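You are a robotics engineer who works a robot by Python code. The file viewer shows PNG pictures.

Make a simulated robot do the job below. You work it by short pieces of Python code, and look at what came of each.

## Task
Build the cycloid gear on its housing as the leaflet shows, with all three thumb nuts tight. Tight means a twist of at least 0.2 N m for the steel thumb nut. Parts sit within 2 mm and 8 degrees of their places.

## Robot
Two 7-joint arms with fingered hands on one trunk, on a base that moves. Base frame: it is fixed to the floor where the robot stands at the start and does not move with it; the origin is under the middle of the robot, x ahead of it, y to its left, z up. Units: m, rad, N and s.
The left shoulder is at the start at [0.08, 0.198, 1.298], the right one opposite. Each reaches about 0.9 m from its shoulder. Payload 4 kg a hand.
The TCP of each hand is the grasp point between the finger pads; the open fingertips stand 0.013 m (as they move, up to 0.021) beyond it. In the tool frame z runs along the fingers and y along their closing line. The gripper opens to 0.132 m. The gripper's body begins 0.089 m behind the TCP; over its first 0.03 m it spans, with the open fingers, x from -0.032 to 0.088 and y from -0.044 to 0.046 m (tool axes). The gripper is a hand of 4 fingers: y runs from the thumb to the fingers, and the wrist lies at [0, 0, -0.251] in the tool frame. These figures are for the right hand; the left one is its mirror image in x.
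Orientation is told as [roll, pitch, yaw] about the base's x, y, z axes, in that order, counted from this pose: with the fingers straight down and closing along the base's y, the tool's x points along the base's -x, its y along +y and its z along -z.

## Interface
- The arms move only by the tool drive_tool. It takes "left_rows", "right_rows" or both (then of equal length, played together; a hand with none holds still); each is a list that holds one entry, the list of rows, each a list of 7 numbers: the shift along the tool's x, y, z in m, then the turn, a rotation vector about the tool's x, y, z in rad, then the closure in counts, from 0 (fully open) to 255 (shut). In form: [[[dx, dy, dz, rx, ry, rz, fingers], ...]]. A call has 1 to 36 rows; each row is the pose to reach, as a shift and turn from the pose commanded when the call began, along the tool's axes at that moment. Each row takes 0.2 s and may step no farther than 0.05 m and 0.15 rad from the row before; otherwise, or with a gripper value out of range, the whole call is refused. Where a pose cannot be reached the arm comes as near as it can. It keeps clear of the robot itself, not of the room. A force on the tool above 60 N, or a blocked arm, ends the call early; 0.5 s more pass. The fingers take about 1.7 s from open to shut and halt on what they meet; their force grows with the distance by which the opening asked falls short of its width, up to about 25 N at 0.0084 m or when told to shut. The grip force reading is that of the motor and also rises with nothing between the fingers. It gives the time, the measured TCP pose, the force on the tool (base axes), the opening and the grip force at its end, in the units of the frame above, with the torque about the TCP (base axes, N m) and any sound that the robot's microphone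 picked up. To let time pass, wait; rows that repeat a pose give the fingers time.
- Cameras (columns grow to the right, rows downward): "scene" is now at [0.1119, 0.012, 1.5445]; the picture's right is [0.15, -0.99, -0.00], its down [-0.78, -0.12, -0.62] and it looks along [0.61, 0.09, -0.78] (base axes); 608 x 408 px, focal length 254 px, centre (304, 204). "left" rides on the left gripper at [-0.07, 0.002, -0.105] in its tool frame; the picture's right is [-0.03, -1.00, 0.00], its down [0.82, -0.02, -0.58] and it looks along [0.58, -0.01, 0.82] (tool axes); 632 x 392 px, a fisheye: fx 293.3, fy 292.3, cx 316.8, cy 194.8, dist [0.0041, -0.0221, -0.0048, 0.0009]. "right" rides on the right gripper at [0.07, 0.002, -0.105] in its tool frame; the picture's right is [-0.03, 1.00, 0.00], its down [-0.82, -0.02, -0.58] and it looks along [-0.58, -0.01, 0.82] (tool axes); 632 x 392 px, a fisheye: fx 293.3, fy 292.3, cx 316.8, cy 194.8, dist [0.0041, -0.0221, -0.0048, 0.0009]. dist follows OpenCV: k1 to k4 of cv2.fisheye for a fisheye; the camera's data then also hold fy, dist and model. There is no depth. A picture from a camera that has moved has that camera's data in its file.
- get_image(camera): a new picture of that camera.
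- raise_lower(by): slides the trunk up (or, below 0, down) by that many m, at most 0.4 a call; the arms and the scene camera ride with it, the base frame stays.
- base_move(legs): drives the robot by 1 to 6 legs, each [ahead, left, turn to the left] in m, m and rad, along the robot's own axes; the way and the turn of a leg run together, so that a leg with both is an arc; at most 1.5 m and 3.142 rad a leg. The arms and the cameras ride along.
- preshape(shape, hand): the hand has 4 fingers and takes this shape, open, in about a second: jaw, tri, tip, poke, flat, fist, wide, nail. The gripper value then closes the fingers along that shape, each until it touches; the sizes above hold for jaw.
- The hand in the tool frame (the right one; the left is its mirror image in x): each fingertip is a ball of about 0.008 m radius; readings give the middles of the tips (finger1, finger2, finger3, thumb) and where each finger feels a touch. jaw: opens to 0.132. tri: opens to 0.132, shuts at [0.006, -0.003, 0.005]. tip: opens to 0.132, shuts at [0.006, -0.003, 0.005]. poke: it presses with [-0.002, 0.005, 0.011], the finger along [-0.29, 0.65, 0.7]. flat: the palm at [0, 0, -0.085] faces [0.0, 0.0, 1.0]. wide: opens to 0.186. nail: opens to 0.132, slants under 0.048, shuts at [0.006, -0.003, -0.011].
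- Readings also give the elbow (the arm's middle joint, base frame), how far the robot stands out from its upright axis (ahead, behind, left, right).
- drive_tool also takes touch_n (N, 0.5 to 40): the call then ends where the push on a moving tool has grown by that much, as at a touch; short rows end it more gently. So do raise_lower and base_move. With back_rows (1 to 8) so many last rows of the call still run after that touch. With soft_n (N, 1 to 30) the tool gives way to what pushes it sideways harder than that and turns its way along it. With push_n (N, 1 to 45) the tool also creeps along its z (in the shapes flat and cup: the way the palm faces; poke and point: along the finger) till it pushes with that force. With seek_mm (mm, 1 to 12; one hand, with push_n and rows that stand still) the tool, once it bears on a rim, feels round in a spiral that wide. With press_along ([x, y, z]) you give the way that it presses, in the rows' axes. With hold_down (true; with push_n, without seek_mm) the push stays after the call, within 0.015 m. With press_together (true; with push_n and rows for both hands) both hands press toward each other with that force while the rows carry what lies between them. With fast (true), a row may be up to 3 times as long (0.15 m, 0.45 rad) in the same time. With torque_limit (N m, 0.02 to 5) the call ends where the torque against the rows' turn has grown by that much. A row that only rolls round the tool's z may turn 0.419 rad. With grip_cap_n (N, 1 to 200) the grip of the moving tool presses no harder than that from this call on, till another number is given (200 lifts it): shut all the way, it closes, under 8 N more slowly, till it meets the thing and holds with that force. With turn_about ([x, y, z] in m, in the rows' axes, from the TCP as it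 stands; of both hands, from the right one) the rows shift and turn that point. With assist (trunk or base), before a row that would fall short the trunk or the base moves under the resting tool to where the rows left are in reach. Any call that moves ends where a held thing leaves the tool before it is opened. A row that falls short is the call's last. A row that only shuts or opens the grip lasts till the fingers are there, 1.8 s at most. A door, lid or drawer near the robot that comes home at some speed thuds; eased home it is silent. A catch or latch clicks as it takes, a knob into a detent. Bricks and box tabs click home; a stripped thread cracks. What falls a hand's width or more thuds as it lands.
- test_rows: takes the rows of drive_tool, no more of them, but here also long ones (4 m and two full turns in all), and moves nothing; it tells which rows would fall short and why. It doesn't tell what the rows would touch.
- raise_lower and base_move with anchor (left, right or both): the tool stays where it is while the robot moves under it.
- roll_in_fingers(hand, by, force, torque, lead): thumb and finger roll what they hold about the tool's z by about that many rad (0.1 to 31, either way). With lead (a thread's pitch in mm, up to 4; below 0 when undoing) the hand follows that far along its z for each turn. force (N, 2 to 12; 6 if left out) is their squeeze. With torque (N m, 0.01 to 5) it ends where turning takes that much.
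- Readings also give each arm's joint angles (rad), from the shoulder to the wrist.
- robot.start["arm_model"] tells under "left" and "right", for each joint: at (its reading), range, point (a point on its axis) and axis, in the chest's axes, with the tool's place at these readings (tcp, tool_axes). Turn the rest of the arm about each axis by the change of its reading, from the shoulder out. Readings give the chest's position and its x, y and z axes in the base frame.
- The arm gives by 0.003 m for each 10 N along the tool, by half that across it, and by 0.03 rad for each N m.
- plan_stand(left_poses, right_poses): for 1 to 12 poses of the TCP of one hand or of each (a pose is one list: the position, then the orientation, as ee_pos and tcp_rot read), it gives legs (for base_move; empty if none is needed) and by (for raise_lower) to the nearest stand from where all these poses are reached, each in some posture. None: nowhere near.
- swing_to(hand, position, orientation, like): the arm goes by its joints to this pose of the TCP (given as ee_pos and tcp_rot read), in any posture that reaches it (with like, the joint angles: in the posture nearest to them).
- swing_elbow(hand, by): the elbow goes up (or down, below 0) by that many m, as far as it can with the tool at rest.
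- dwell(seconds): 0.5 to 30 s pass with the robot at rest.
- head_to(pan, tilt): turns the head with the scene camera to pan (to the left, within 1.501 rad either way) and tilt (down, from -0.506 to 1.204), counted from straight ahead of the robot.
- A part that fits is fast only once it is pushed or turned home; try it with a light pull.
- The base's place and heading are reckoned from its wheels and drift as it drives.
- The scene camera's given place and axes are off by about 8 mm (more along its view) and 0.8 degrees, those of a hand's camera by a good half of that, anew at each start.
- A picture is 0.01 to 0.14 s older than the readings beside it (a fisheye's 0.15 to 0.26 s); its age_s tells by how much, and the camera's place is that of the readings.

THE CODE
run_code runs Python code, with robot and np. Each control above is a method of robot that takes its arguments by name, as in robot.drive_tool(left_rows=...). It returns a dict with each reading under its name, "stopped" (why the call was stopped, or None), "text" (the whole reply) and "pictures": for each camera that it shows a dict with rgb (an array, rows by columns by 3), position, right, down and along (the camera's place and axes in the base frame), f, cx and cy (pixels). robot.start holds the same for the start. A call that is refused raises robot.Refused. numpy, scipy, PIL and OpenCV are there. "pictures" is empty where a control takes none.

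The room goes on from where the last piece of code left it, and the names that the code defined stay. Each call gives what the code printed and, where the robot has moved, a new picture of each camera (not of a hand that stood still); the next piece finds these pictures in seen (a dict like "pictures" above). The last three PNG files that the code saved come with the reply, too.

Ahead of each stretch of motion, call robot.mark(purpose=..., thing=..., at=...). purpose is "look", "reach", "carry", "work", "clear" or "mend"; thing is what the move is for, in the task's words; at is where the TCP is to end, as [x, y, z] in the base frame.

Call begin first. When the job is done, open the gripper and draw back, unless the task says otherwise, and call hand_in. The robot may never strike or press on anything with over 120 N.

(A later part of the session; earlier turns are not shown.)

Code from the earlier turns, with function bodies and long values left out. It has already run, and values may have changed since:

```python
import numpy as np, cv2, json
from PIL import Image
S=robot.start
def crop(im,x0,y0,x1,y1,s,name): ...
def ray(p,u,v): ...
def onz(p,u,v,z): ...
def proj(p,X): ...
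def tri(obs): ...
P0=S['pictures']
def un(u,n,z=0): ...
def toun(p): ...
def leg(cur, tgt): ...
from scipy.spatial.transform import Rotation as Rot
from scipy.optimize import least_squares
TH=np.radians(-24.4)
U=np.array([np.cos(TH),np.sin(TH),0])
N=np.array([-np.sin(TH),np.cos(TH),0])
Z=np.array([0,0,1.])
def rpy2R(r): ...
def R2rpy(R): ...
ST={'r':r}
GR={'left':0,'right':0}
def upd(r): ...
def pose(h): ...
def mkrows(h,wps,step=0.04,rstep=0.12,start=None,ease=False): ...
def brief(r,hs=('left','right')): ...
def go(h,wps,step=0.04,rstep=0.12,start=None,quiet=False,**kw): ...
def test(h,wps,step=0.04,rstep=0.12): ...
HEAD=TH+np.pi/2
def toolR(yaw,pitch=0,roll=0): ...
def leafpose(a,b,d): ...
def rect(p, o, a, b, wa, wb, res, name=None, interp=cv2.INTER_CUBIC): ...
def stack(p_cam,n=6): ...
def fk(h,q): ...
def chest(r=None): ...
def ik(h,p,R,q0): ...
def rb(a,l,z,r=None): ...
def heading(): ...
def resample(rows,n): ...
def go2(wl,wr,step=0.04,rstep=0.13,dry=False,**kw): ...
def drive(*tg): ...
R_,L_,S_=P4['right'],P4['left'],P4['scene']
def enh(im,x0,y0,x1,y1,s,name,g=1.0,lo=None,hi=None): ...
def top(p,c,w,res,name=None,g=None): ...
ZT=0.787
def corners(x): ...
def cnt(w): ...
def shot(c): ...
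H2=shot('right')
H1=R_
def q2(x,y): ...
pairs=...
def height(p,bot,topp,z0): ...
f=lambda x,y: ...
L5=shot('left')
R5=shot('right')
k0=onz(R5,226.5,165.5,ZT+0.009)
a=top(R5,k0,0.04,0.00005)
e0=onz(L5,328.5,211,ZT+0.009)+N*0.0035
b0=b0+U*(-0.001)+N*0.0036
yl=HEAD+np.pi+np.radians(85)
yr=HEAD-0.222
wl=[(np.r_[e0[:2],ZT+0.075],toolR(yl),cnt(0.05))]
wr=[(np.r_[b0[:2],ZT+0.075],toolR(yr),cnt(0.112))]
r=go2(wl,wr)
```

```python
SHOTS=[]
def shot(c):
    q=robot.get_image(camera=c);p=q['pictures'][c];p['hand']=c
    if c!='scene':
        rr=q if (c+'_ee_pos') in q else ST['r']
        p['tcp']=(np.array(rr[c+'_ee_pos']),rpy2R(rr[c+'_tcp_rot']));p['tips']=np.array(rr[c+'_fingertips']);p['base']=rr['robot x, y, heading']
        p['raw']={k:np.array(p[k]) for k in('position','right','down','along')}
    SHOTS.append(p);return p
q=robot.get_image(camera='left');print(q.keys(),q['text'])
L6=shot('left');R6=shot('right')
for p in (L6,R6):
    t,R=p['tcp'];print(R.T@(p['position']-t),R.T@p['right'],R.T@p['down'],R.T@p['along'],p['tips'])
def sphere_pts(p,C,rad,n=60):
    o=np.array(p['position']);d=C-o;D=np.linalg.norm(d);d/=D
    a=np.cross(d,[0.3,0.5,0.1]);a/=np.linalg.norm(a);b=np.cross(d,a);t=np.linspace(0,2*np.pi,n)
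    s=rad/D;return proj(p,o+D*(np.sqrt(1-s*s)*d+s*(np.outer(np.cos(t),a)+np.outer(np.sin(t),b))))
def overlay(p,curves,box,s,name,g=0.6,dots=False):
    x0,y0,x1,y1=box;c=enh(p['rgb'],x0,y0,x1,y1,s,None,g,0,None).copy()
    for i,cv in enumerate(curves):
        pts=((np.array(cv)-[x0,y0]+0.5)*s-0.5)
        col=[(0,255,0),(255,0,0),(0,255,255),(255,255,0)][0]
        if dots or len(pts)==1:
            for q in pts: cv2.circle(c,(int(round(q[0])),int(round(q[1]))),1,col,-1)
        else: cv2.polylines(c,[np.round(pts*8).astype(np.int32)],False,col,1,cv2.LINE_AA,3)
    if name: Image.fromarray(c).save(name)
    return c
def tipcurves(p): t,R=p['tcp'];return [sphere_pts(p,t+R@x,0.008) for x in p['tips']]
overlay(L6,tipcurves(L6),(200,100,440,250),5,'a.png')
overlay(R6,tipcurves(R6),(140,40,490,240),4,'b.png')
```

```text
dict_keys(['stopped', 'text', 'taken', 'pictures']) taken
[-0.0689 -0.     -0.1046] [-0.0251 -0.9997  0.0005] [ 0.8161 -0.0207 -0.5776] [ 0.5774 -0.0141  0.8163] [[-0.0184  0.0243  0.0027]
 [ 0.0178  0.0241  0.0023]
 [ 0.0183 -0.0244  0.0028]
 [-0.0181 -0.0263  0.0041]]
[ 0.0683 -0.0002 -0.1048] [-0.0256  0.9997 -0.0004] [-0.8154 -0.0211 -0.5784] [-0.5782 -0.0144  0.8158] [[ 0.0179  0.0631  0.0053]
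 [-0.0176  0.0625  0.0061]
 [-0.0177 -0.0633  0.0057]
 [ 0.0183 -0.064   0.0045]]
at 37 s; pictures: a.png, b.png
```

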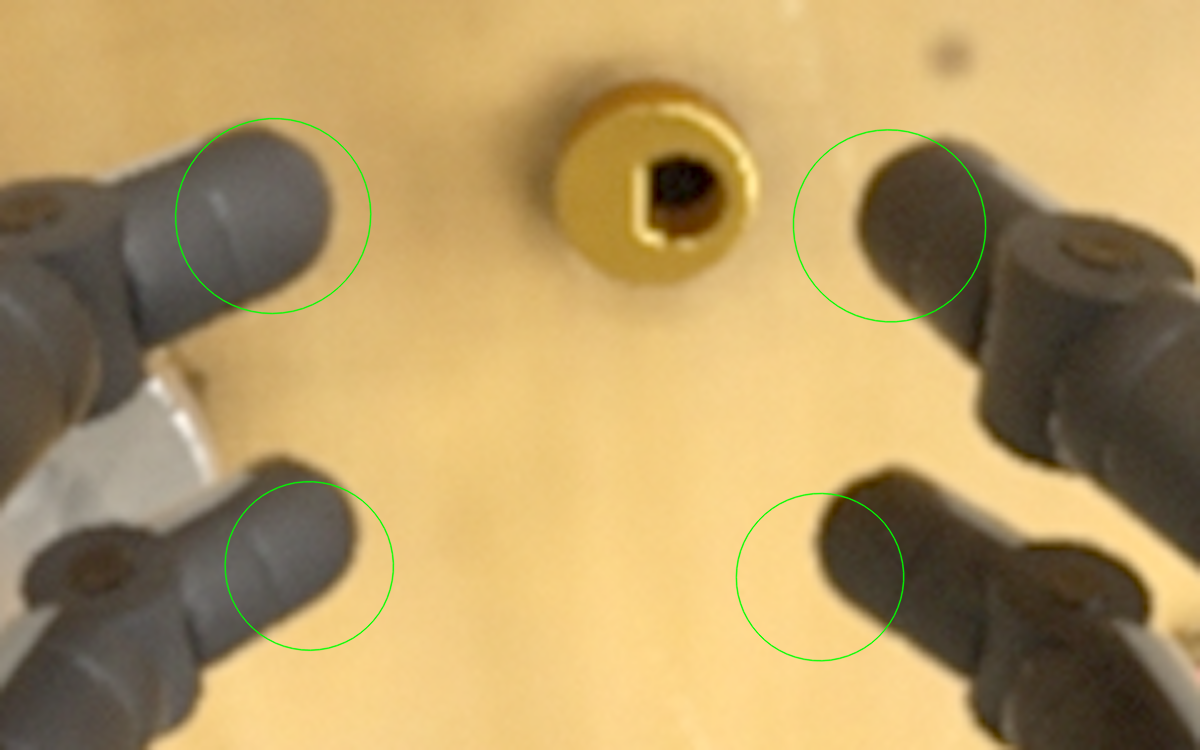

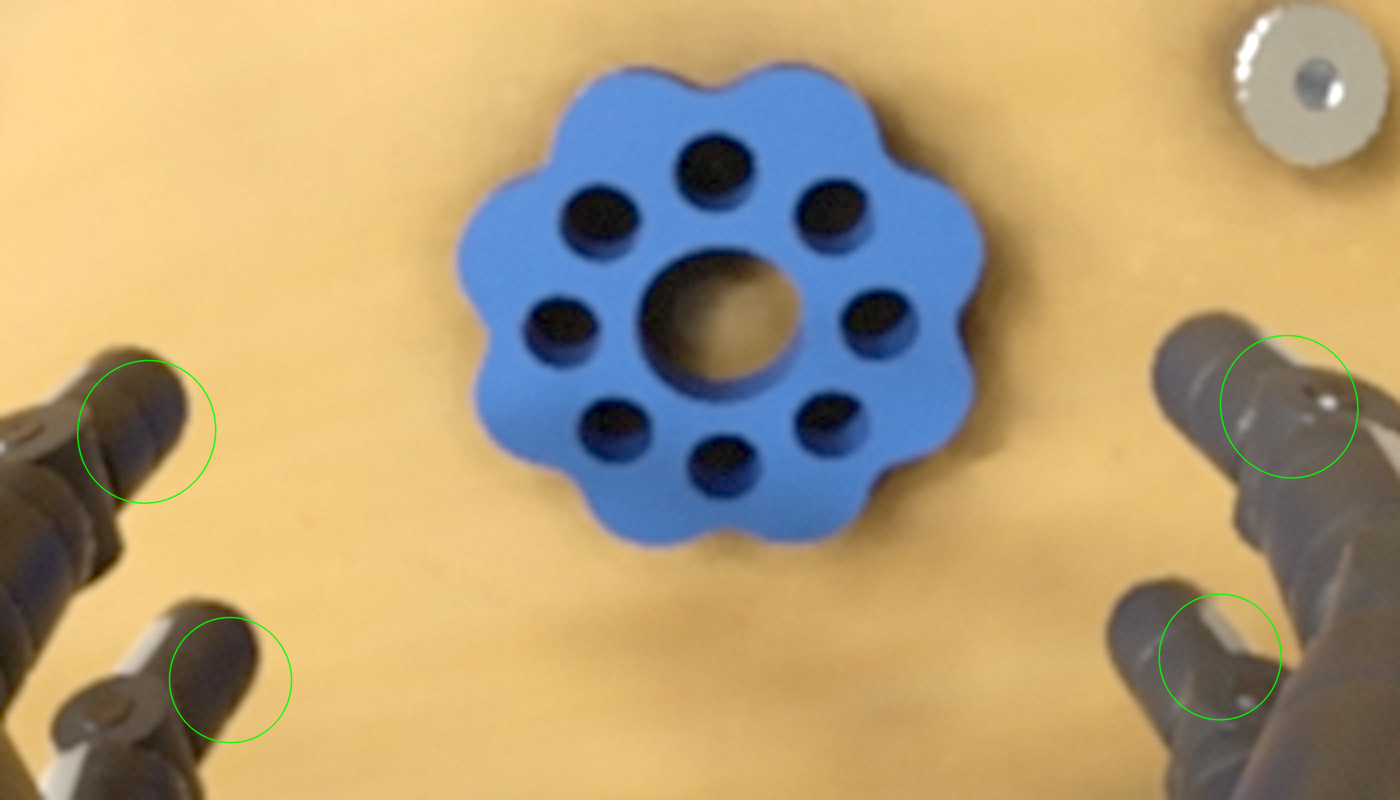

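```python
r=upd(robot.dwell(seconds=0.5));brief(r)
L6=shot('left');R6=shot('right')
for p in (L6,R6):
    t,R=p['tcp'];print(R.T@(p['position']-t),R.T@p['right'],R.T@p['down'],R.T@p['along'],p['tips'])
for h in ('left','right'):
    p=P0[h];t=np.array(S[h+'_ee_pos']);R=rpy2R(S[h+'_tcp_rot']);print(R.T@(p['position']-t),R.T@p['right'],R.T@p['down'],R.T@p['along'])
    p['tcp']=(t,R);p['tips']=np.array(S[h+'_fingertips']);p['hand']=h
overlay(L6,tipcurves(L6),(200,100,440,250),5,'a.png')
overlay(R6,tipcurves(R6),(140,40,490,240),4,'b.png')
overlay(P0['left'],tipcurves(P0['left']),(130,100,510,240),4,'c.png')
```

```text
t 37.1 stopped None
  left pos [0.7283, 0.0189, 0.8615] un [0.6554 0.3181 0.8615] rot [-0.002, -0.002, -0.516] F [-0.4, -0.6, 0.5] T [-0.02, -0.01, 0.0] w 0.0487 gf 0.0
  right pos [1.1235, -0.1053, 0.861] un [1.0667 0.3682 0.861 ] rot [-0.004, -0.001, 0.918] F [-0.7, -0.4, 0.7] T [0.01, 0.0, -0.02] w 0.1115 gf 0.0
  > left_mean force: [-0.22, 0.22, -0.09]
  > right_mean force: [-0.24, 0.07, 0.21]
[-0.069   0.0009 -0.1059] [-0.0244 -0.9998  0.0003] [ 0.816  -0.02   -0.5777] [ 0.5774 -0.0138  0.8163] [[-0.018   0.0333  0.0054]
 [ 0.0183  0.0329  0.0052]
 [ 0.0177 -0.0331  0.0047]
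 [-0.0178 -0.0333  0.0065]]
[ 0.0686  0.0007 -0.1039] [-0.0233  0.9997 -0.0031] [-0.8162 -0.0208 -0.5774] [-0.5773 -0.011   0.8164] [[ 0.0179  0.0631  0.0053]
 [-0.0176  0.0625  0.0061]
 [-0.0177 -0.0633  0.0057]
 [ 0.0183 -0.064   0.0045]]
[-0.0697  0.0019 -0.1065] [-0.0259 -0.9997 -0.0009] [ 0.8156 -0.0206 -0.5784] [ 0.5782 -0.0157  0.8157]
[ 0.0684  0.001  -0.1041] [-0.024   0.9997  0.0003] [-0.8172 -0.0194 -0.5761] [-0.576  -0.0141  0.8173]
at 37 s; pictures: scene, left, a.png, b.png, c.png
```

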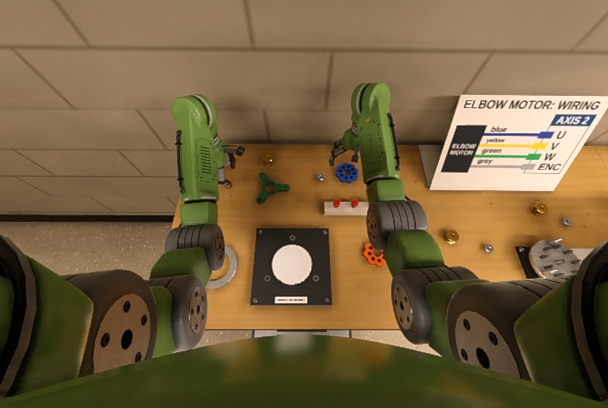

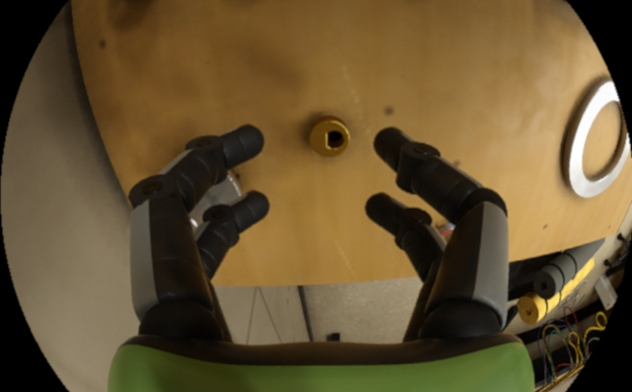

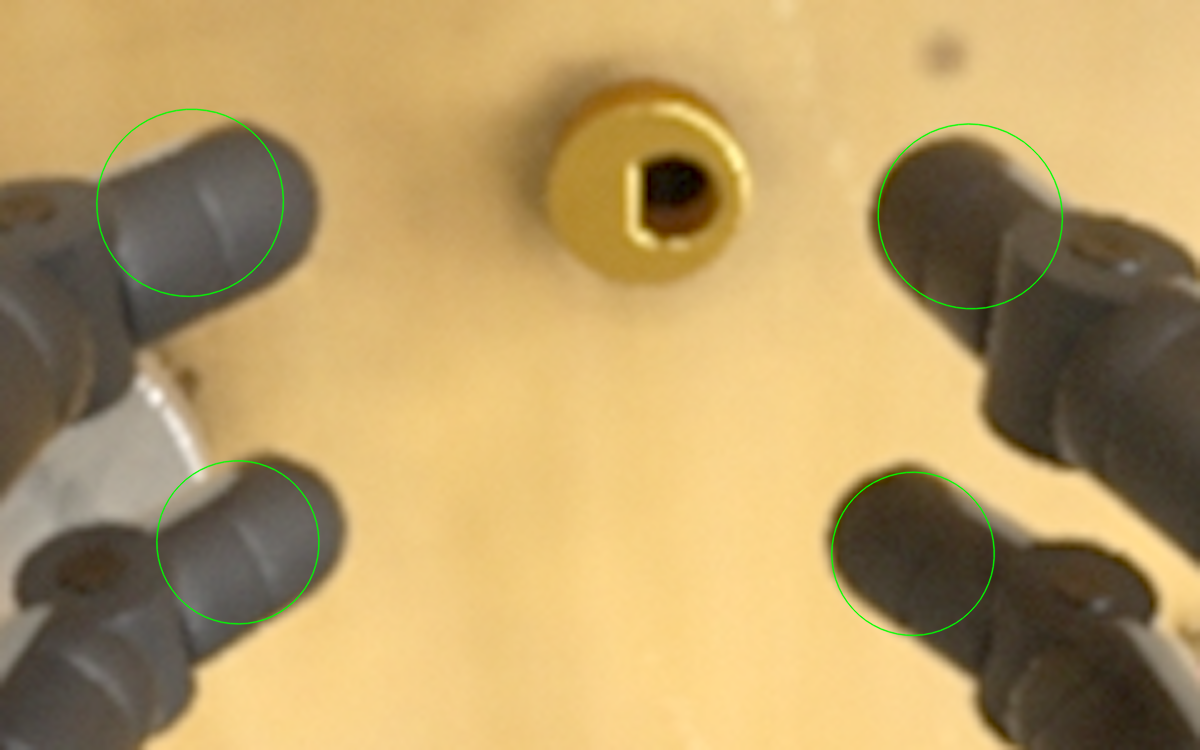

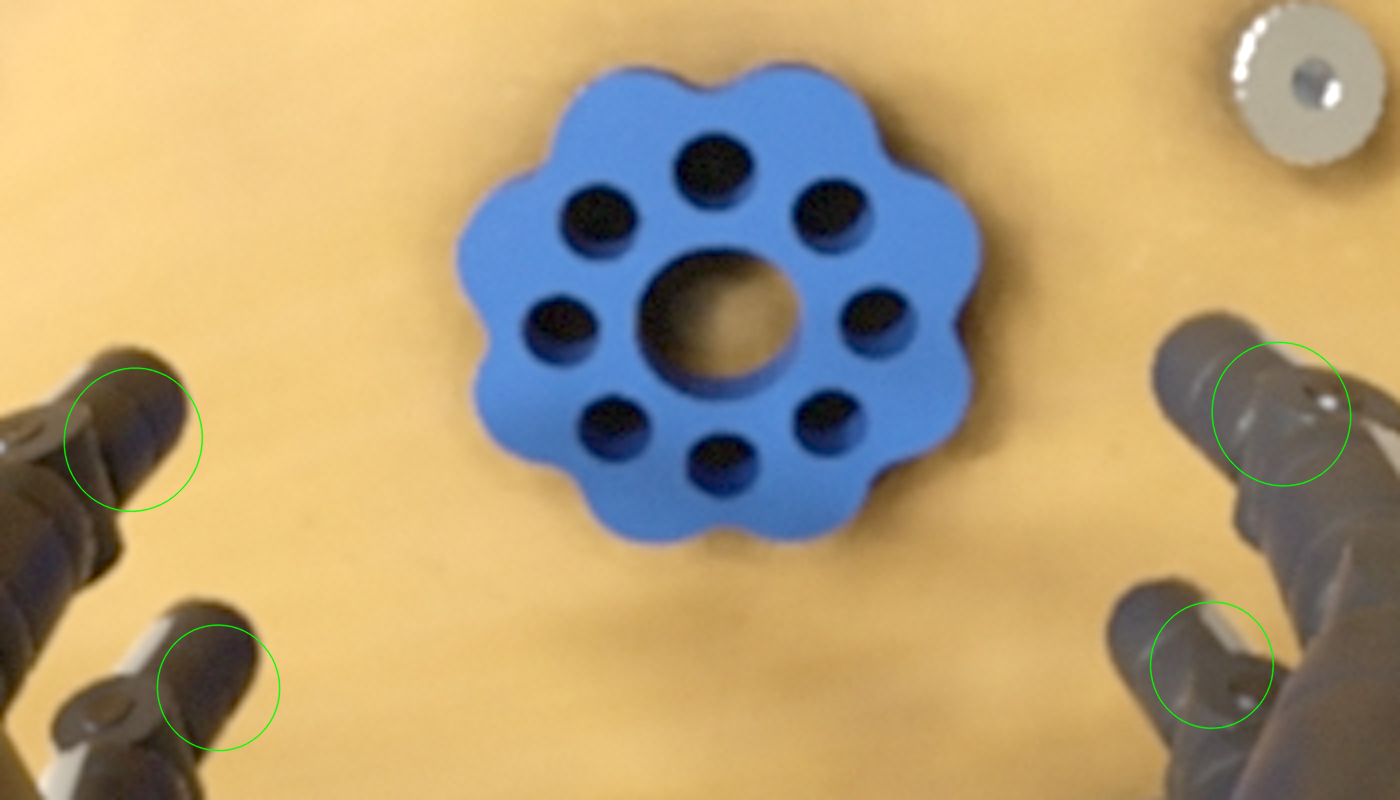

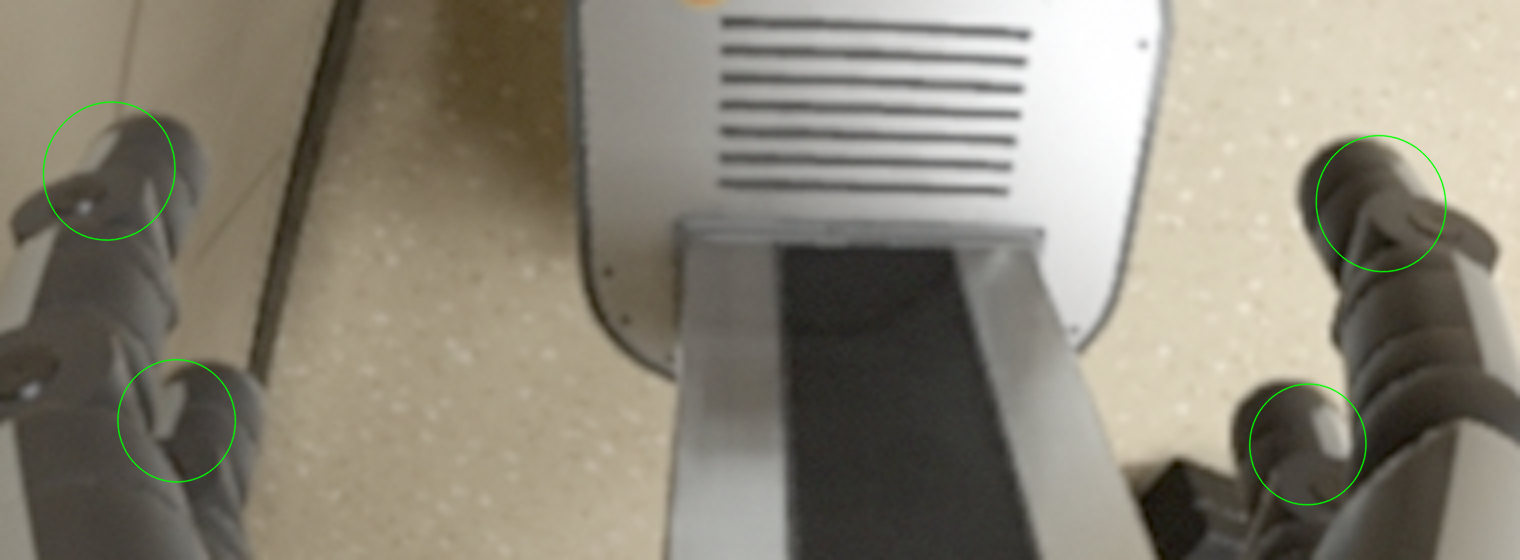

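```python
for p in SHOTS: print(p['hand'],p['position'],p['right'],p['along'],p['tcp'][0])
for p in (shot('right'),shot('right'),shot('left')): print(p['hand'],p['position'],p['right'],p['along'])
c,Cx=chest()
for h in ('left','right'):
    p,R,pts=fk(h,r[h+'_joint angles']);print(c+Cx@p,r[h+'_ee_pos'])
def blob(p,u,v,rad=6,dark=True,ch=None):
    im=p['rgb'].astype(np.float32);g=im.mean(2) if ch is None else im[...,ch]
    for it in range(4):
        x0,y0=int(round(u)),int(round(v));R_=int(rad+3)
        ys,xs=np.mgrid[y0-R_:y0+R_+1,x0-R_:x0+R_+1];w=g[y0-R_:y0+R_+1,x0-R_:x0+R_+1]
        d=np.hypot(xs-u,ys-v);bg=np.median(w[(d>rad)&(d<rad+3)])
        a=(bg-w if dark else w-bg)*(d<=rad);a=np.clip(a-0.3*a.max(),0,None)
        u,v=(a*xs).sum()/a.sum(),(a*ys).sum()/a.sum()
    return float(u),float(v)
Image.fromarray(np.vstack([cv2.resize(L5['rgb'],None,fx=2,fy=2,interpolation=cv2.INTER_CUBIC),cv2.resize(L6['rgb'],None,fx=2,fy=2,interpolation=cv2.INTER_CUBIC)])).save('a.png')
for u,v in [(365,122),(315.5,175),(258,291.5)]:
    X=onz(L5,*blob(L5,u,v),ZT);print(toun(X),proj(L6,X))
```

```text
left [ 0.7888 -0.0146  0.9679] [-0.4714 -0.8819  0.0015] [-0.5086  0.2704 -0.8174] [0.729  0.0191 0.8632]
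right [ 1.0822 -0.1597  0.9658] [-0.7786  0.6275 -0.0026] [ 0.3641  0.4484 -0.8163] [ 1.1237 -0.1056  0.8609]
left [ 0.7887 -0.0141  0.9675] [-0.4721 -0.8816  0.0017] [-0.5084  0.2707 -0.8174] [0.7283 0.0189 0.8615]
right [ 1.0809 -0.1592  0.9648] [-0.78    0.6258 -0.0009] [ 0.3625  0.4506 -0.8158] [ 1.1235 -0.1053  0.861 ]
right [ 1.0809 -0.1592  0.9648] [-0.78    0.6258 -0.0009] [ 0.3625  0.4506 -0.8158]
right [ 1.0809 -0.1592  0.9648] [-0.78    0.6258 -0.0009] [ 0.3625  0.4506 -0.8158]
left [ 0.7887 -0.0141  0.9675] [-0.4721 -0.8816  0.0017] [-0.5084  0.2707 -0.8174]
[0.7283 0.0184 0.863 ] [0.7283, 0.0189, 0.8615]
[ 1.1232 -0.1057  0.8612] [1.1235, -0.1053, 0.861]
[0.6258 0.2214 0.787 ] [[448.7653 155.8672]]
[0.668  0.2768 0.787 ] [[378.4928 100.9668]]
[0.7443 0.467  0.787 ] [[98.076  37.5701]]
at 37 s; pictures: a.png
```

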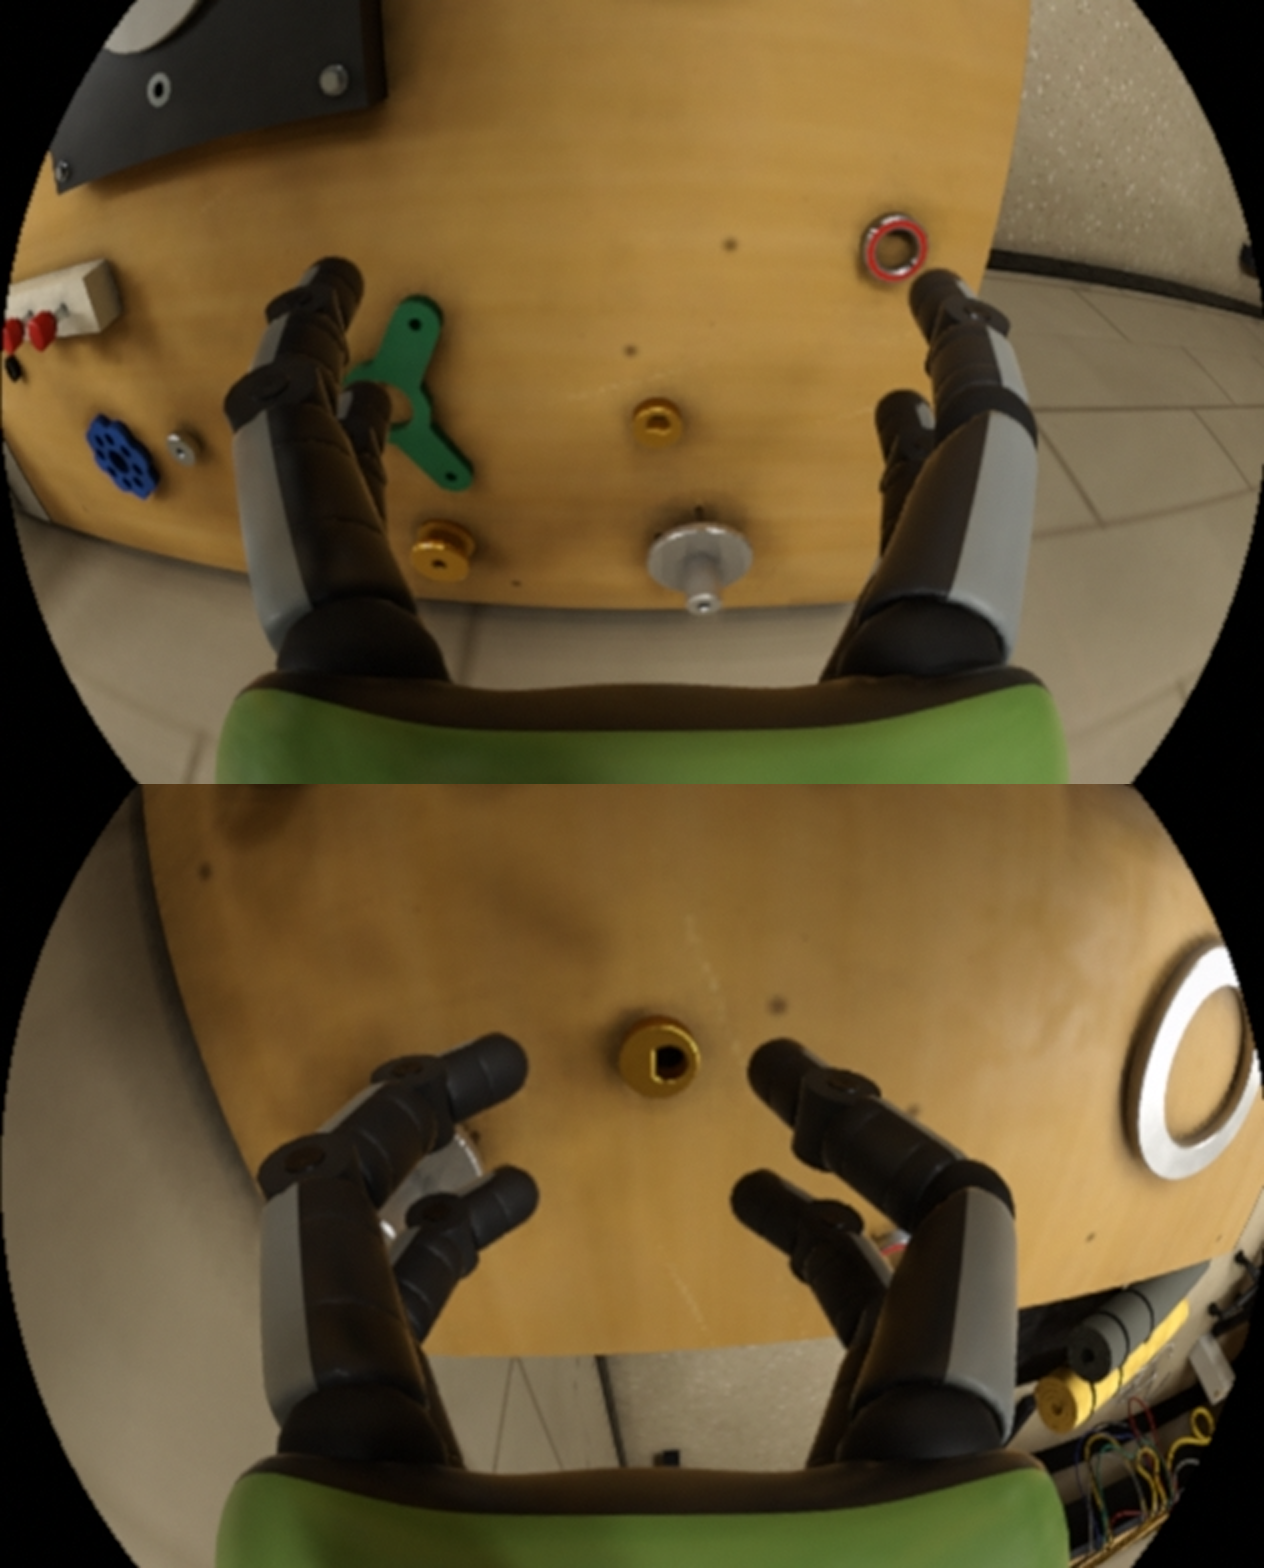

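```python
def camR(p): q=p.get('raw',p); return np.array([q['right'],q['down'],q['along']],float).T
def orth(M): u,s,v=np.linalg.svd(M);return u@v
def prep(p,h,t=None,rpy=None,tips=None):
    p['hand']=h
    if t is not None: p['tcp']=(np.array(t),rpy2R(rpy))
    if tips is not None: p['tips']=np.array(tips)
    if 'raw' not in p: p['raw']={k:np.array(p[k]) for k in('position','right','down','along')}
prep(H1,'right',[1.4535,-0.5683,0.9188],[0.0,0.003,1.146]);prep(L_,'left',[1.0893,-0.4033,0.9188],[0.001,0,-1.996])
for p in (H2,L5,R5): prep(p,p['hand'])
prep(P0['left'],'left');prep(P0['right'],'right')
MNT0={}
def calc_mnt0(ps):
    for h in ('left','right'):
        q=[p for p in ps if p['hand']==h]
        MNT0[h]=(np.mean([p['tcp'][1].T@(p['raw']['position']-p['tcp'][0]) for p in q],0),orth(np.mean([p['tcp'][1].T@camR(p) for p in q],0)))
calc_mnt0([H1,L_,H2,L5,R5,L6,R6,P0['left'],P0['right'],SHOTS[0],SHOTS[1]]);print(MNT0)
def tcp_est(p):
    m,M=MNT0[p['hand']];R2=orth(camR(p))@M.T;R=orth(R2+p['tcp'][1]);t2=p['raw']['position']-R@m
    return (t2+p['tcp'][0])/2,R
MNT={h:MNT0[h] for h in MNT0}
def withcam(p,t,R,mnt):
    q=dict(p);Rc=R@mnt[1];q['position']=t+R@mnt[0];q['right'],q['down'],q['along']=Rc[:,0],Rc[:,1],Rc[:,2];q['T']=(t,R);return q
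def cor(p): t,R=tcp_est(p);return withcam(p,t,R,MNT[p['hand']])
OBS=[]  # (shot, name, u, v)
def add(p,name,u,v,b=None,**k):
    if b: u,v=blob(p,u,v,b,**k)
    OBS.append((p,name,u,v))
add(L5,'tB1',365,122,6);add(L6,'tB1',456.5,163,5)
add(L5,'tB2',315.5,175,5);add(L6,'tB2',388.5,110,7)
add(L5,'tB3',258,291.5,3);add(L6,'tB3',102.5,43.5,5)
add(R_,'tA1',549.5,109,4);add(L_,'tA1',148,104,5);add(H2,'tA1',513.5,7,3)
add(R_,'tA2',568,157,3);add(L_,'tA2',211.5,153,5);add(H2,'tA2',571,169,3)
add(R_,'tA3',342,251,4);add(H2,'tA3',361.5,260,4)
for k,(a,b) in pairs.items(): add(H1,'h'+k,*a);add(H2,'h'+k,*b)
hol5=[onz(R5,346,256.5,ZT+0.009)+U*(x-500)*0.00012-N*(y-500)*0.00012 for x,y in [(536,270),(660,362),(688,515),(597,640),(447,665),(322,578),(293,425),(383,298)]]
hol6=np.array([(722,465),(560,330),(0,0)])
c6=[(722,465),(614,429),(561,330),(600,221),(714,171),(833,215),(878,323),(830,423)]
for i,(X,(x,y)) in enumerate(zip(hol5,c6)):
    add(R5,'b%d'%i,*proj(R5,X)[0]);add(R6,'b%d'%i,140+x/4-.375,40+y/4-.375)
add(R5,'tB4',213.5,278,3);add(R6,'tB4',64,168,4)
TIPOBS=[(L6,0,200+238/5-.4,100+203/5-.4),(L6,3,200+950/5-.4,100+218/5-.4),(L6,1,200+274/5-.4,100+525/5-.4),(L6,2,200+900/5-.4,100+536/5-.4),
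 (R6,3,140+128/4-.4,40+405/4-.4),(R6,0,140+1213/4-.4,40+373/4-.4),(R6,2,140+204/4-.4,40+653/4-.4),(R6,1,140+1162/4-.4,40+634/4-.4),
 (P0['left'],0,130+150/4-.4,100+175/4-.4),(P0['left'],3,130+1356/4-.4,100+195/4-.4),(P0['left'],1,130+212/4-.4,100+413/4-.4),(P0['left'],2,130+1284/4-.4,100+432/4-.4)]
def BA(verbose=True):
    shots=[];
    for o in OBS:
        if not any(o[0] is s for s in shots): shots.append(o[0])
    names=sorted(set(o[1] for o in OBS));E=[tcp_est(s) for s in shots]
    X0=np.array([tri([(cor(o[0]),o[2],o[3]) for o in OBS if o[1]==n])[0] for n in names])
    si=[[i for i,s in enumerate(shots) if s is o[0]][0] for o in OBS];ni=[names.index(o[1]) for o in OBS]
    def unpack(x):
        m={h:(MNT0[h][0]+x[6*i:6*i+3],MNT0[h][1]@Rot.from_rotvec(x[6*i+3:6*i+6]).as_matrix()) for i,h in enumerate(('left','right'))}
        return m,x[12:15],x[15:15+6*len(shots)].reshape(-1,6),x[15+6*len(shots):].reshape(-1,3)
    def f(x,split=False):
        m,ex,D,X=unpack(x);cams=[withcam(s,e[0]+d[:3],Rot.from_rotvec(d[3:]).as_matrix()@e[1],m[s['hand']]) for s,e,d in zip(shots,E,D)]
        a=np.array([proj(cams[i],X[j])[0]-o[2:4] for o,i,j in zip(OBS,si,ni)])
        b=np.array([proj(withcam(p,np.zeros(3),np.eye(3),m[p['hand']]),p['tips'][k]+[0,-np.sign(p['tips'][k][1])*ex[1],ex[2]])[0]-[u,v] for p,k,u,v in TIPOBS])
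        c=np.array([X[j,2]-ex[0] for j,n in enumerate(names) if n[0]=='t'])
        if split: return a,b,c
        return np.r_[a.ravel()/0.5,b.ravel()/1.2,c/0.0003,x[0:3]/0.004,x[6:9]/0.004,x[3:6]/0.007,x[9:12]/0.007,(D/[.0005,.0005,.0005,.0015,.0015,.0015]).ravel(),(ex[1]-.0015)/.0015,(ex[2]-.001)/.001]
    x0=np.r_[np.zeros(12),ZT,0.002,0.001,np.zeros(6*len(shots)),X0.ravel()]
    s=least_squares(f,x0,x_scale=0.001,loss='soft_l1',f_scale=2)
    m,ex,D,X=unpack(s.x);C=np.linalg.inv(s.jac.T@s.jac);sd=np.sqrt(np.diag(C))
    if verbose:
        print('left',s.x[:6],sd[:6]);print('right',s.x[6:12],sd[6:12]);print('ex',ex,sd[12:15]);a,b,c=f(s.x,True)
        print('rms',a.std(),'bad',[(o[1],np.round(e,1)) for o,e in zip(OBS,a) if np.abs(e).max()>1]);print(b.round(1).tolist());print((D*1000).round(1))
    return m,ex,dict(zip(names,X))
m,ex,XP=BA()
for k in XP: print(k,toun(XP[k]))
```

```text
{'left': (array([-0.0694,  0.0014, -0.1054]), array([[-0.025 ,  0.8159,  0.5776],
       [-0.9997, -0.0204, -0.0145],
       [ 0.    , -0.5778,  0.8162]])), 'right': (array([ 0.0693,  0.0005, -0.1043]), array([[-0.0247, -0.816 , -0.5775],
       [ 0.9997, -0.0201, -0.0143],
       [ 0.0001, -0.5776,  0.8163]]))}
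left [-0.0033  0.0018 -0.0056 -0.0026  0.0054  0.0023] [0.0008 0.0009 0.0014 0.0034 0.0055 0.0033]
right [-0.003   0.0009 -0.0033  0.006   0.0273  0.0228] [0.0009 0.001  0.0015 0.006  0.0053 0.0045]
ex [0.8012 0.0013 0.0016] [0.0016 0.0004 0.001 ]
rms 19.24891046882941 bad [('tB1', array([4. , 3.4])), ('tB1', array([ 1.1, -1.6])), ('tA1', array([ 54.4, 159. ])), ('tA2', array([-0.1, -3.2])), ('tA2', array([-1.2, 36.9])), ('tB4', array([ -1.1, -42.6])), ('tB4', array([58.2,  0.1]))]
[[0.3, 0.1], [-0.3, -0.4], [0.8, 0.4], [-0.8, 0.0], [-2.5, 3.4], [1.2, -0.6], [-0.3, 3.2], [-0.5, -2.9], [-0.5, -1.5], [-2.0, 0.8], [-0.7, -0.6], [-0.8, -0.5]]
[[-0.1  1.6  0.5  0.9  0.5 -0.8]
 [ 0.1 -1.6  0.  -0.3 -0.3  1.3]
 [ 0.5 -0.2  0.5 -2.3 -3.   2.9]
 [ 0.2 -0.1  0.1 -0.3 -0.4  0.2]
 [-0.8  0.3 -0.   3.2  7.7 -3.9]
 [ 0.6 -3.8 -0.4 -1.3  0.  -1.9]
 [-0.6  3.8 -0.9  0.9  1.   0.8]]
b0 [1.0628 0.3969 0.7933]
b1 [1.0781 0.3856 0.793 ]
b2 [1.0812 0.3666 0.793 ]
b3 [1.0701 0.3508 0.7941]
b4 [1.0516 0.3476 0.7949]
b5 [1.036  0.3588 0.7948]
b6 [1.0327 0.378  0.7945]
b7 [1.0437 0.3938 0.7936]
hpin0 [1.6562 0.0511 0.8653]
hpin120 [1.5935 0.0854 0.8697]
hpin160 [1.5755 0.0638 0.8709]
hpin200 [1.5762 0.0357 0.8734]
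hpin320 [1.646  0.0242 0.8699]
hstud210 [1.5682 0.0228 0.8925]
hstud90 [1.6148 0.1053 0.887 ]
tA1 [1.3114 0.0772 0.8008]
tA2 [1.2538 0.1279 0.8014]
tA3 [1.5292 0.2508 0.8012]
tB1 [0.6226 0.2207 0.8011]
tB2 [0.6679 0.2713 0.8012]
tB3 [0.7412 0.4555 0.8012]
tB4 [1.2037 0.3579 0.8017]
at 37 s; pictures: none, as the robot has not moved
```

```python
OBS=[o for o in OBS if not((o[0] is H2 and o[1] in('tA1','tA2')) or o[1]=='tB4')]
for o in OBS:
    if o[1][0]=='t': print(o[1],o[2:],toun(onz(o[0],o[2],o[3],ZT)))
print(toun(onz(H2,571,169,ZT)),toun(onz(H2,513.5,7,ZT)))
m,ex,XP=BA()
for k in XP: print(k,toun(XP[k]))
```

```text
tB1 (364.6590768109807, 122.17011261978197) [0.6258 0.2214 0.787 ]
tB1 (449.60967468360144, 171.37850098519942) [0.6123 0.2182 0.787 ]
tB2 (314.8066690792191, 175.00486322658958) [0.668  0.2768 0.787 ]
tB2 (388.4028160953375, 110.52585573938383) [0.6613 0.27   0.787 ]
tB3 (257.48487747706463, 291.23212866922324) [0.7443 0.467  0.787 ]
tB3 (101.86051689890338, 43.42088170657622) [0.7385 0.4642 0.787 ]
tA1 (549.4092818345116, 109.96320569391834) [1.3165 0.077  0.787 ]
tA1 (147.51176756533349, 104.05715404473601) [1.3162 0.0821 0.787 ]
tA2 (567.5652642304545, 157.02696870781918) [1.2573 0.1315 0.787 ]
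tA2 (211.1183259361013, 152.90285644400115) [1.2576 0.1354 0.787 ]
tA3 (341.7803324503191, 250.47548442599503) [1.5362 0.2609 0.787 ]
tA3 (361.1207262793975, 260.1451936230667) [1.534 0.26  0.787]
[1.3134 0.0759 0.787 ] [ 1.4865 -0.0434  0.787 ]
left [-0.0032  0.0025 -0.006   0.001   0.0097  0.0036] [0.0007 0.0009 0.0014 0.0033 0.005  0.0032]
right [-0.0025  0.0047 -0.0044  0.0032  0.0041  0.0007] [0.0008 0.0008 0.0014 0.0051 0.004  0.0028]
ex [0.7955 0.001  0.0016] [0.0015 0.0004 0.001 ]
rms 0.6390860739121297 bad [('tB1', array([5. , 1.5])), ('tB1', array([ 0.8, -1.9])), ('tB2', array([-0.3, -1.1]))]
[[0.1, 0.6], [0.3, 0.1], [0.6, 0.9], [-0.3, 0.3], [-0.9, 0.3], [1.3, 1.0], [0.3, -0.7], [-0.8, -1.4], [-0.6, -1.0], [-2.0, 1.2], [-1.0, -0.1], [-0.7, -0.3]]
[[-0.7  0.5  0.3  0.8  0.7 -0.6]
 [ 0.7 -0.5 -0.5 -0.1 -0.4  1.5]
 [-0.1 -0.2  0.3 -0.2  0.1 -0.1]
 [ 0.  -0.1  0.1 -0.1 -0.1 -0.2]
 [ 0.   0.3 -0.2  0.3 -0.  -0.2]
 [-0.3 -0.1 -0.1 -0.2  0.3  0.4]
 [ 0.3  0.1  0.1  0.  -0.1  0. ]]
b0 [1.0654 0.3884 0.8051]
b1 [1.08   0.3781 0.8049]
b2 [1.0831 0.3602 0.8047]
b3 [1.0726 0.3453 0.8051]
b4 [1.055  0.3421 0.8053]
b5 [1.0401 0.3526 0.805 ]
b6 [1.0369 0.3705 0.8052]
b7 [1.0473 0.3853 0.8051]
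hpin0 [1.6585 0.0519 0.8658]
hpin120 [1.5947 0.0864 0.868 ]
hpin160 [1.5764 0.0645 0.8677]
hpin200 [1.5771 0.0359 0.8697]
hpin320 [1.6483 0.0245 0.8696]
hstud210 [1.5685 0.0224 0.8887]
hstud90 [1.6155 0.1061 0.8873]
tA1 [1.3134 0.0775 0.7955]
tA2 [1.2556 0.1304 0.7956]
tA3 [1.5301 0.2566 0.7955]
tB1 [0.6202 0.219  0.7955]
tB2 [0.6669 0.2713 0.7957]
tB3 [0.7419 0.4608 0.7955]
at 37 s; pictures: none, as the robot has not moved
```

```python
OBS=[o for o in OBS if not(o[0] is L6 and o[1]=='tB1')]
enh(L6['rgb'],440,148,475,180,20,'c.png')
add(L6,'tB1',456.7,162.7);add(H2,'tA1',571,169,3)
m,ex,XP=BA();MNT=m;ZT=ex[0]
for k in XP:
    if k[0]!='b': print(k,toun(XP[k]))
from scipy.ndimage import map_coordinates,gaussian_filter
def circ(c,r,n=48,a0=0,a1=2*np.pi,ax=None):
    t=np.linspace(a0,a1,n,endpoint=(a1-a0<6.28));a,b=(U,N) if ax is None else ax
    return np.array(c)+r*(np.outer(np.cos(t),a)+np.outer(np.sin(t),b))
p=cor(L6);e1=onz(p,200+649/5-.4,100+190/5-.4,ZT+0.009);print(toun(e1))
a=top(p,e1,0.04,0.00004,None,g=0.8)
for k in range(0,1000,125): cv2.line(a,(k,0),(k,12),(255,255,255));cv2.line(a,(0,k),(12,k),(255,255,255))
cv2.circle(a,(500,500),300,(0,255,0),1)
Image.fromarray(a).save('a.png')
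p=cor(R6);b1=onz(p,140+719/4-.4,40+323/4-.4,ZT+0.009);print(toun(b1))
top(p,b1,0.1,0.0001,'b.png',g=0.8)
```

```text
left [-0.0036  0.0014 -0.0058 -0.002   0.0023  0.0022] [0.0007 0.0008 0.0013 0.0033 0.0043 0.0031]
right [-0.0022  0.0043 -0.0045  0.0011  0.0063  0.002 ] [0.0008 0.0008 0.0014 0.0049 0.0038 0.0028]
ex [0.7971 0.001  0.0016] [0.0014 0.0004 0.001 ]
rms 0.14881846016286307 bad []
[[-0.0, 0.7], [0.3, 0.2], [0.7, 0.8], [-0.1, 0.4], [-0.8, 0.4], [1.1, 0.9], [0.4, -0.7], [-1.0, -1.8], [-0.4, -0.9], [-1.5, 1.3], [-0.6, -0.3], [-0.2, -0.1]]
[[-0.6  0.2  0.1  0.5  0.3  1.1]
 [ 0.6 -0.2 -0.4 -0.1 -0.2 -0.4]
 [-0.  -0.2  0.3 -0.4 -0.2  0.2]
 [ 0.1 -0.1  0.1 -0.2 -0.2 -0.2]
 [-0.1  0.4 -0.1  0.6  0.4 -0.5]
 [-0.3 -0.1 -0.1 -0.2  0.3  0.4]
 [ 0.3  0.1  0.1  0.  -0.1  0. ]]
hpin0 [1.6583 0.0519 0.8661]
hpin120 [1.5945 0.0863 0.8685]
hpin160 [1.5763 0.0644 0.8683]
hpin200 [1.5771 0.0359 0.8703]
hpin320 [1.6481 0.0245 0.8699]
hstud210 [1.5685 0.0224 0.8892]
hstud90 [1.6154 0.106  0.8877]
tA1 [1.3141 0.0772 0.7969]
tA2 [1.2563 0.1301 0.7971]
tA3 [1.53   0.2559 0.797 ]
tB1 [0.6264 0.2169 0.7971]
tB2 [0.6673 0.2719 0.7971]
tB3 [0.7424 0.4604 0.797 ]
[0.6529 0.3106 0.8061]
[1.0596 0.3646 0.8061]
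at 37 s; pictures: c.png, a.png, b.png
```

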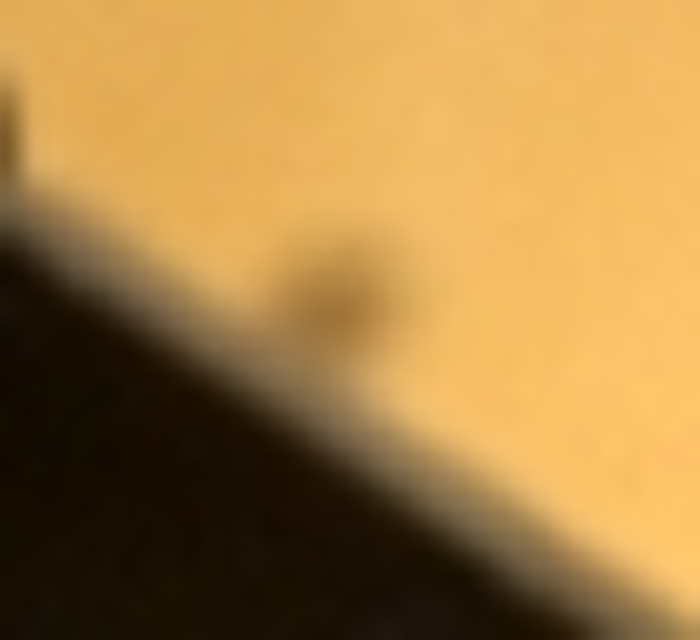

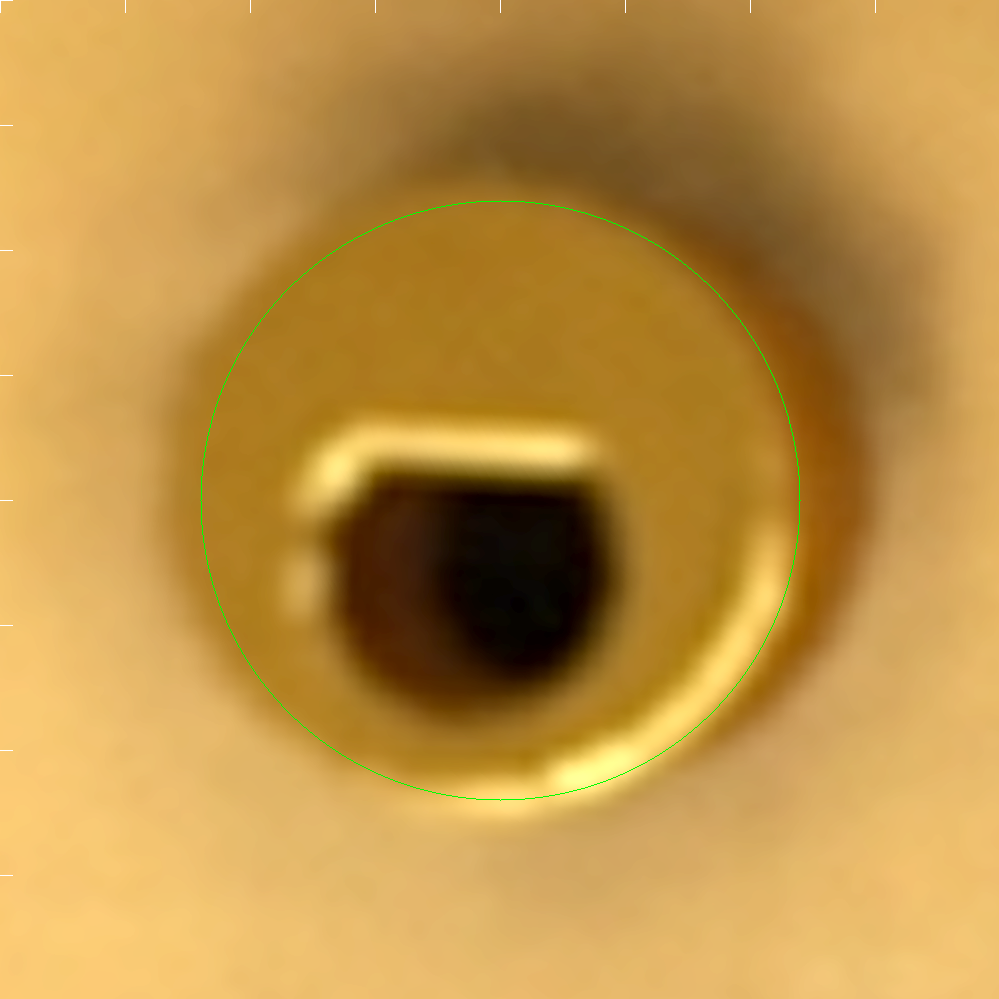

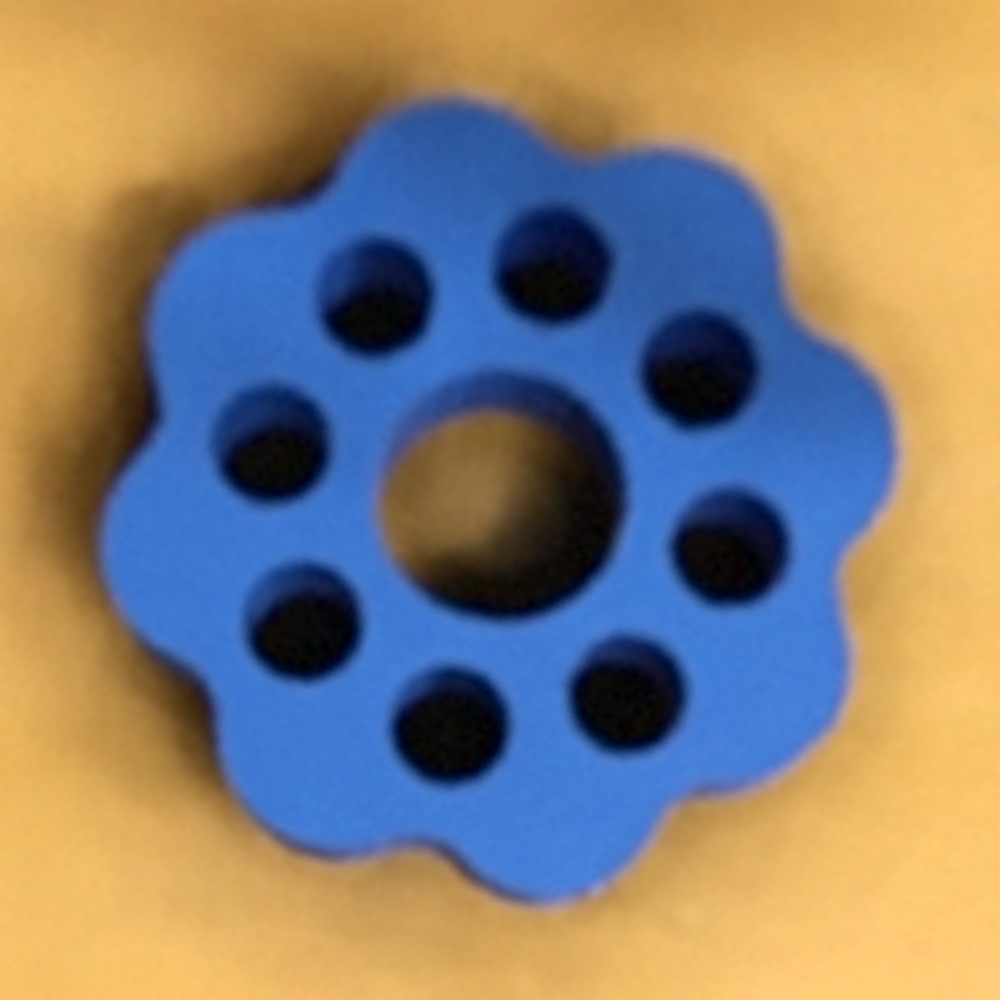

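```python
def Ry(a): return Rot.from_rotvec([0,a,0]).as_matrix()
def Rz(a): return Rot.from_rotvec([0,0,a]).as_matrix()
def yawR(h,ang,tilt=0):
    # ang: direction (deg, table frame) from the camera toward the TCP; 90 = camera on the robot's side
    if h=='right': return toolR(TH+np.radians(ang))@Ry(np.radians(tilt))
    return toolR(TH+np.radians(ang)+np.pi)@Ry(-np.radians(tilt))
FAR={'left':np.array([0.018,0,0.0066]),'right':np.array([-0.018,0,0.0066])}
MID=np.array([0,0,0.0066])
def totool(p,u,v,x):
    q=withcam(p,np.zeros(3),np.eye(3),MNT[p['hand']]);o,d=ray(q,u,v);return o+d*(x-o[0])/d[0]
print(totool(L6,205,142.4,-0.027),totool(L6,422,149.6,-0.027),totool(L6,152,189,-0.028))
pl=cor(L6);pr=cor(R6)
E1=e1+U*(478-500)*0.00004-N*(497-500)*0.00004
B1=b1+U*0.0001+N*0.0005
RL=yawR('left',176.6,25);RR=yawR('right',90-12.6)
print(RL[:,0]@U,RL[:,0]@N,RL[:,0]@Z,np.degrees(np.arctan2(RL[:,1]@N,RL[:,1]@U)))
tl=np.r_[E1[:2],ZT+0.028]-RL@FAR['left'];tr=np.r_[B1[:2],ZT+0.028]-RR@MID
def go2(wl,wr,step=0.04,rstep=0.13,dry=False,sl=None,sr=None,hold=0,**kw):
    a=mkrows('left',wl,step,rstep,sl);b=mkrows('right',wr,step,rstep,sr);n=max(len(a),len(b))
    a=resample(a,n) if len(a)<n else a; b=resample(b,n) if len(b)<n else b
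    a+=[a[-1]]*hold;b+=[b[-1]]*hold
    if dry:
        print(n,robot.test_rows(left_rows=[a],right_rows=[b])['text']);return
    r=upd(robot.drive_tool(left_rows=[a],right_rows=[b],**kw));GR['left']=a[-1][6];GR['right']=b[-1][6];brief(r);return r
wl=[(tl,RL,cnt(0.04))];wr=[(tr,RR,cnt(0.092))]
go2(wl,wr,rstep=0.08,sl=pl['T'],sr=pr['T'],dry=True)
```

```text
[-0.027   0.0443 -0.0131] [-0.027  -0.0384 -0.0158] [-0.028   0.0506 -0.0465]
-0.9047125293774342 0.053749828192798915 -0.42261826174069944 86.59999999999998
6 every row is in reach
left fingertips at the last pose, as now bent (base frame): [[0.764, 0.028, 0.843], [0.736, 0.043, 0.828], [0.705, -0.015, 0.828], [0.734, -0.031, 0.842]]
right fingertips at the last pose, as now bent (base frame): [[1.055, -0.082, 0.826], [1.076, -0.053, 0.826], [1.177, -0.128, 0.826], [1.156, -0.158, 0.827]]
at 37 s; pictures: scene
```

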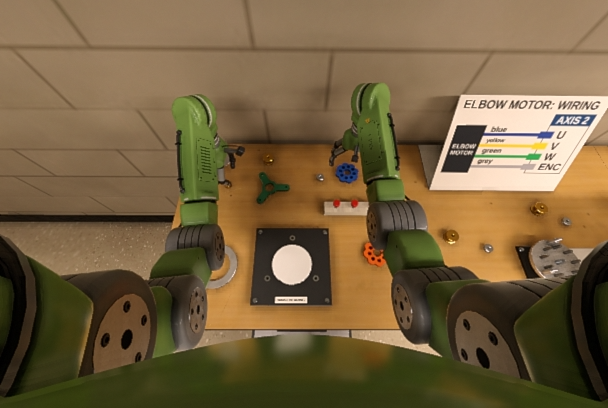

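```python
p=cor(L5)
for z in (0.815,0.82,0.825):
    print(toun(onz(p,350,278,z)),toun(onz(p,324,278,z)),toun(onz(p,376.5,278,z)),toun(onz(p,350,262,z)))
print(toun(onz(p,349.5,254,ZT)),toun(onz(p,352,303,0.845)))
print(toun(onz(pl,200+185/5,100+385/5,ZT)),toun(onz(pl,200+185/5,100+420/5,0.82)))
enh(L5['rgb'],315,240,385,315,14,'a.png')
```

```text
[0.6244 0.4023 0.815 ] [0.6553 0.4022 0.815 ] [0.5921 0.4032 0.815 ] [0.6274 0.3732 0.815 ]
[0.6255 0.3959 0.82  ] [0.6556 0.3959 0.82  ] [0.5939 0.3968 0.82  ] [0.6284 0.3675 0.82  ]
[0.6266 0.3896 0.825 ] [0.656  0.3895 0.825 ] [0.5958 0.3904 0.825 ] [0.6294 0.3618 0.825 ]
[0.6259 0.3792 0.7971] [0.6235 0.4114 0.845 ]
[0.6233 0.378  0.7971] [0.6317 0.3709 0.82  ]
at 37 s; pictures: a.png
```

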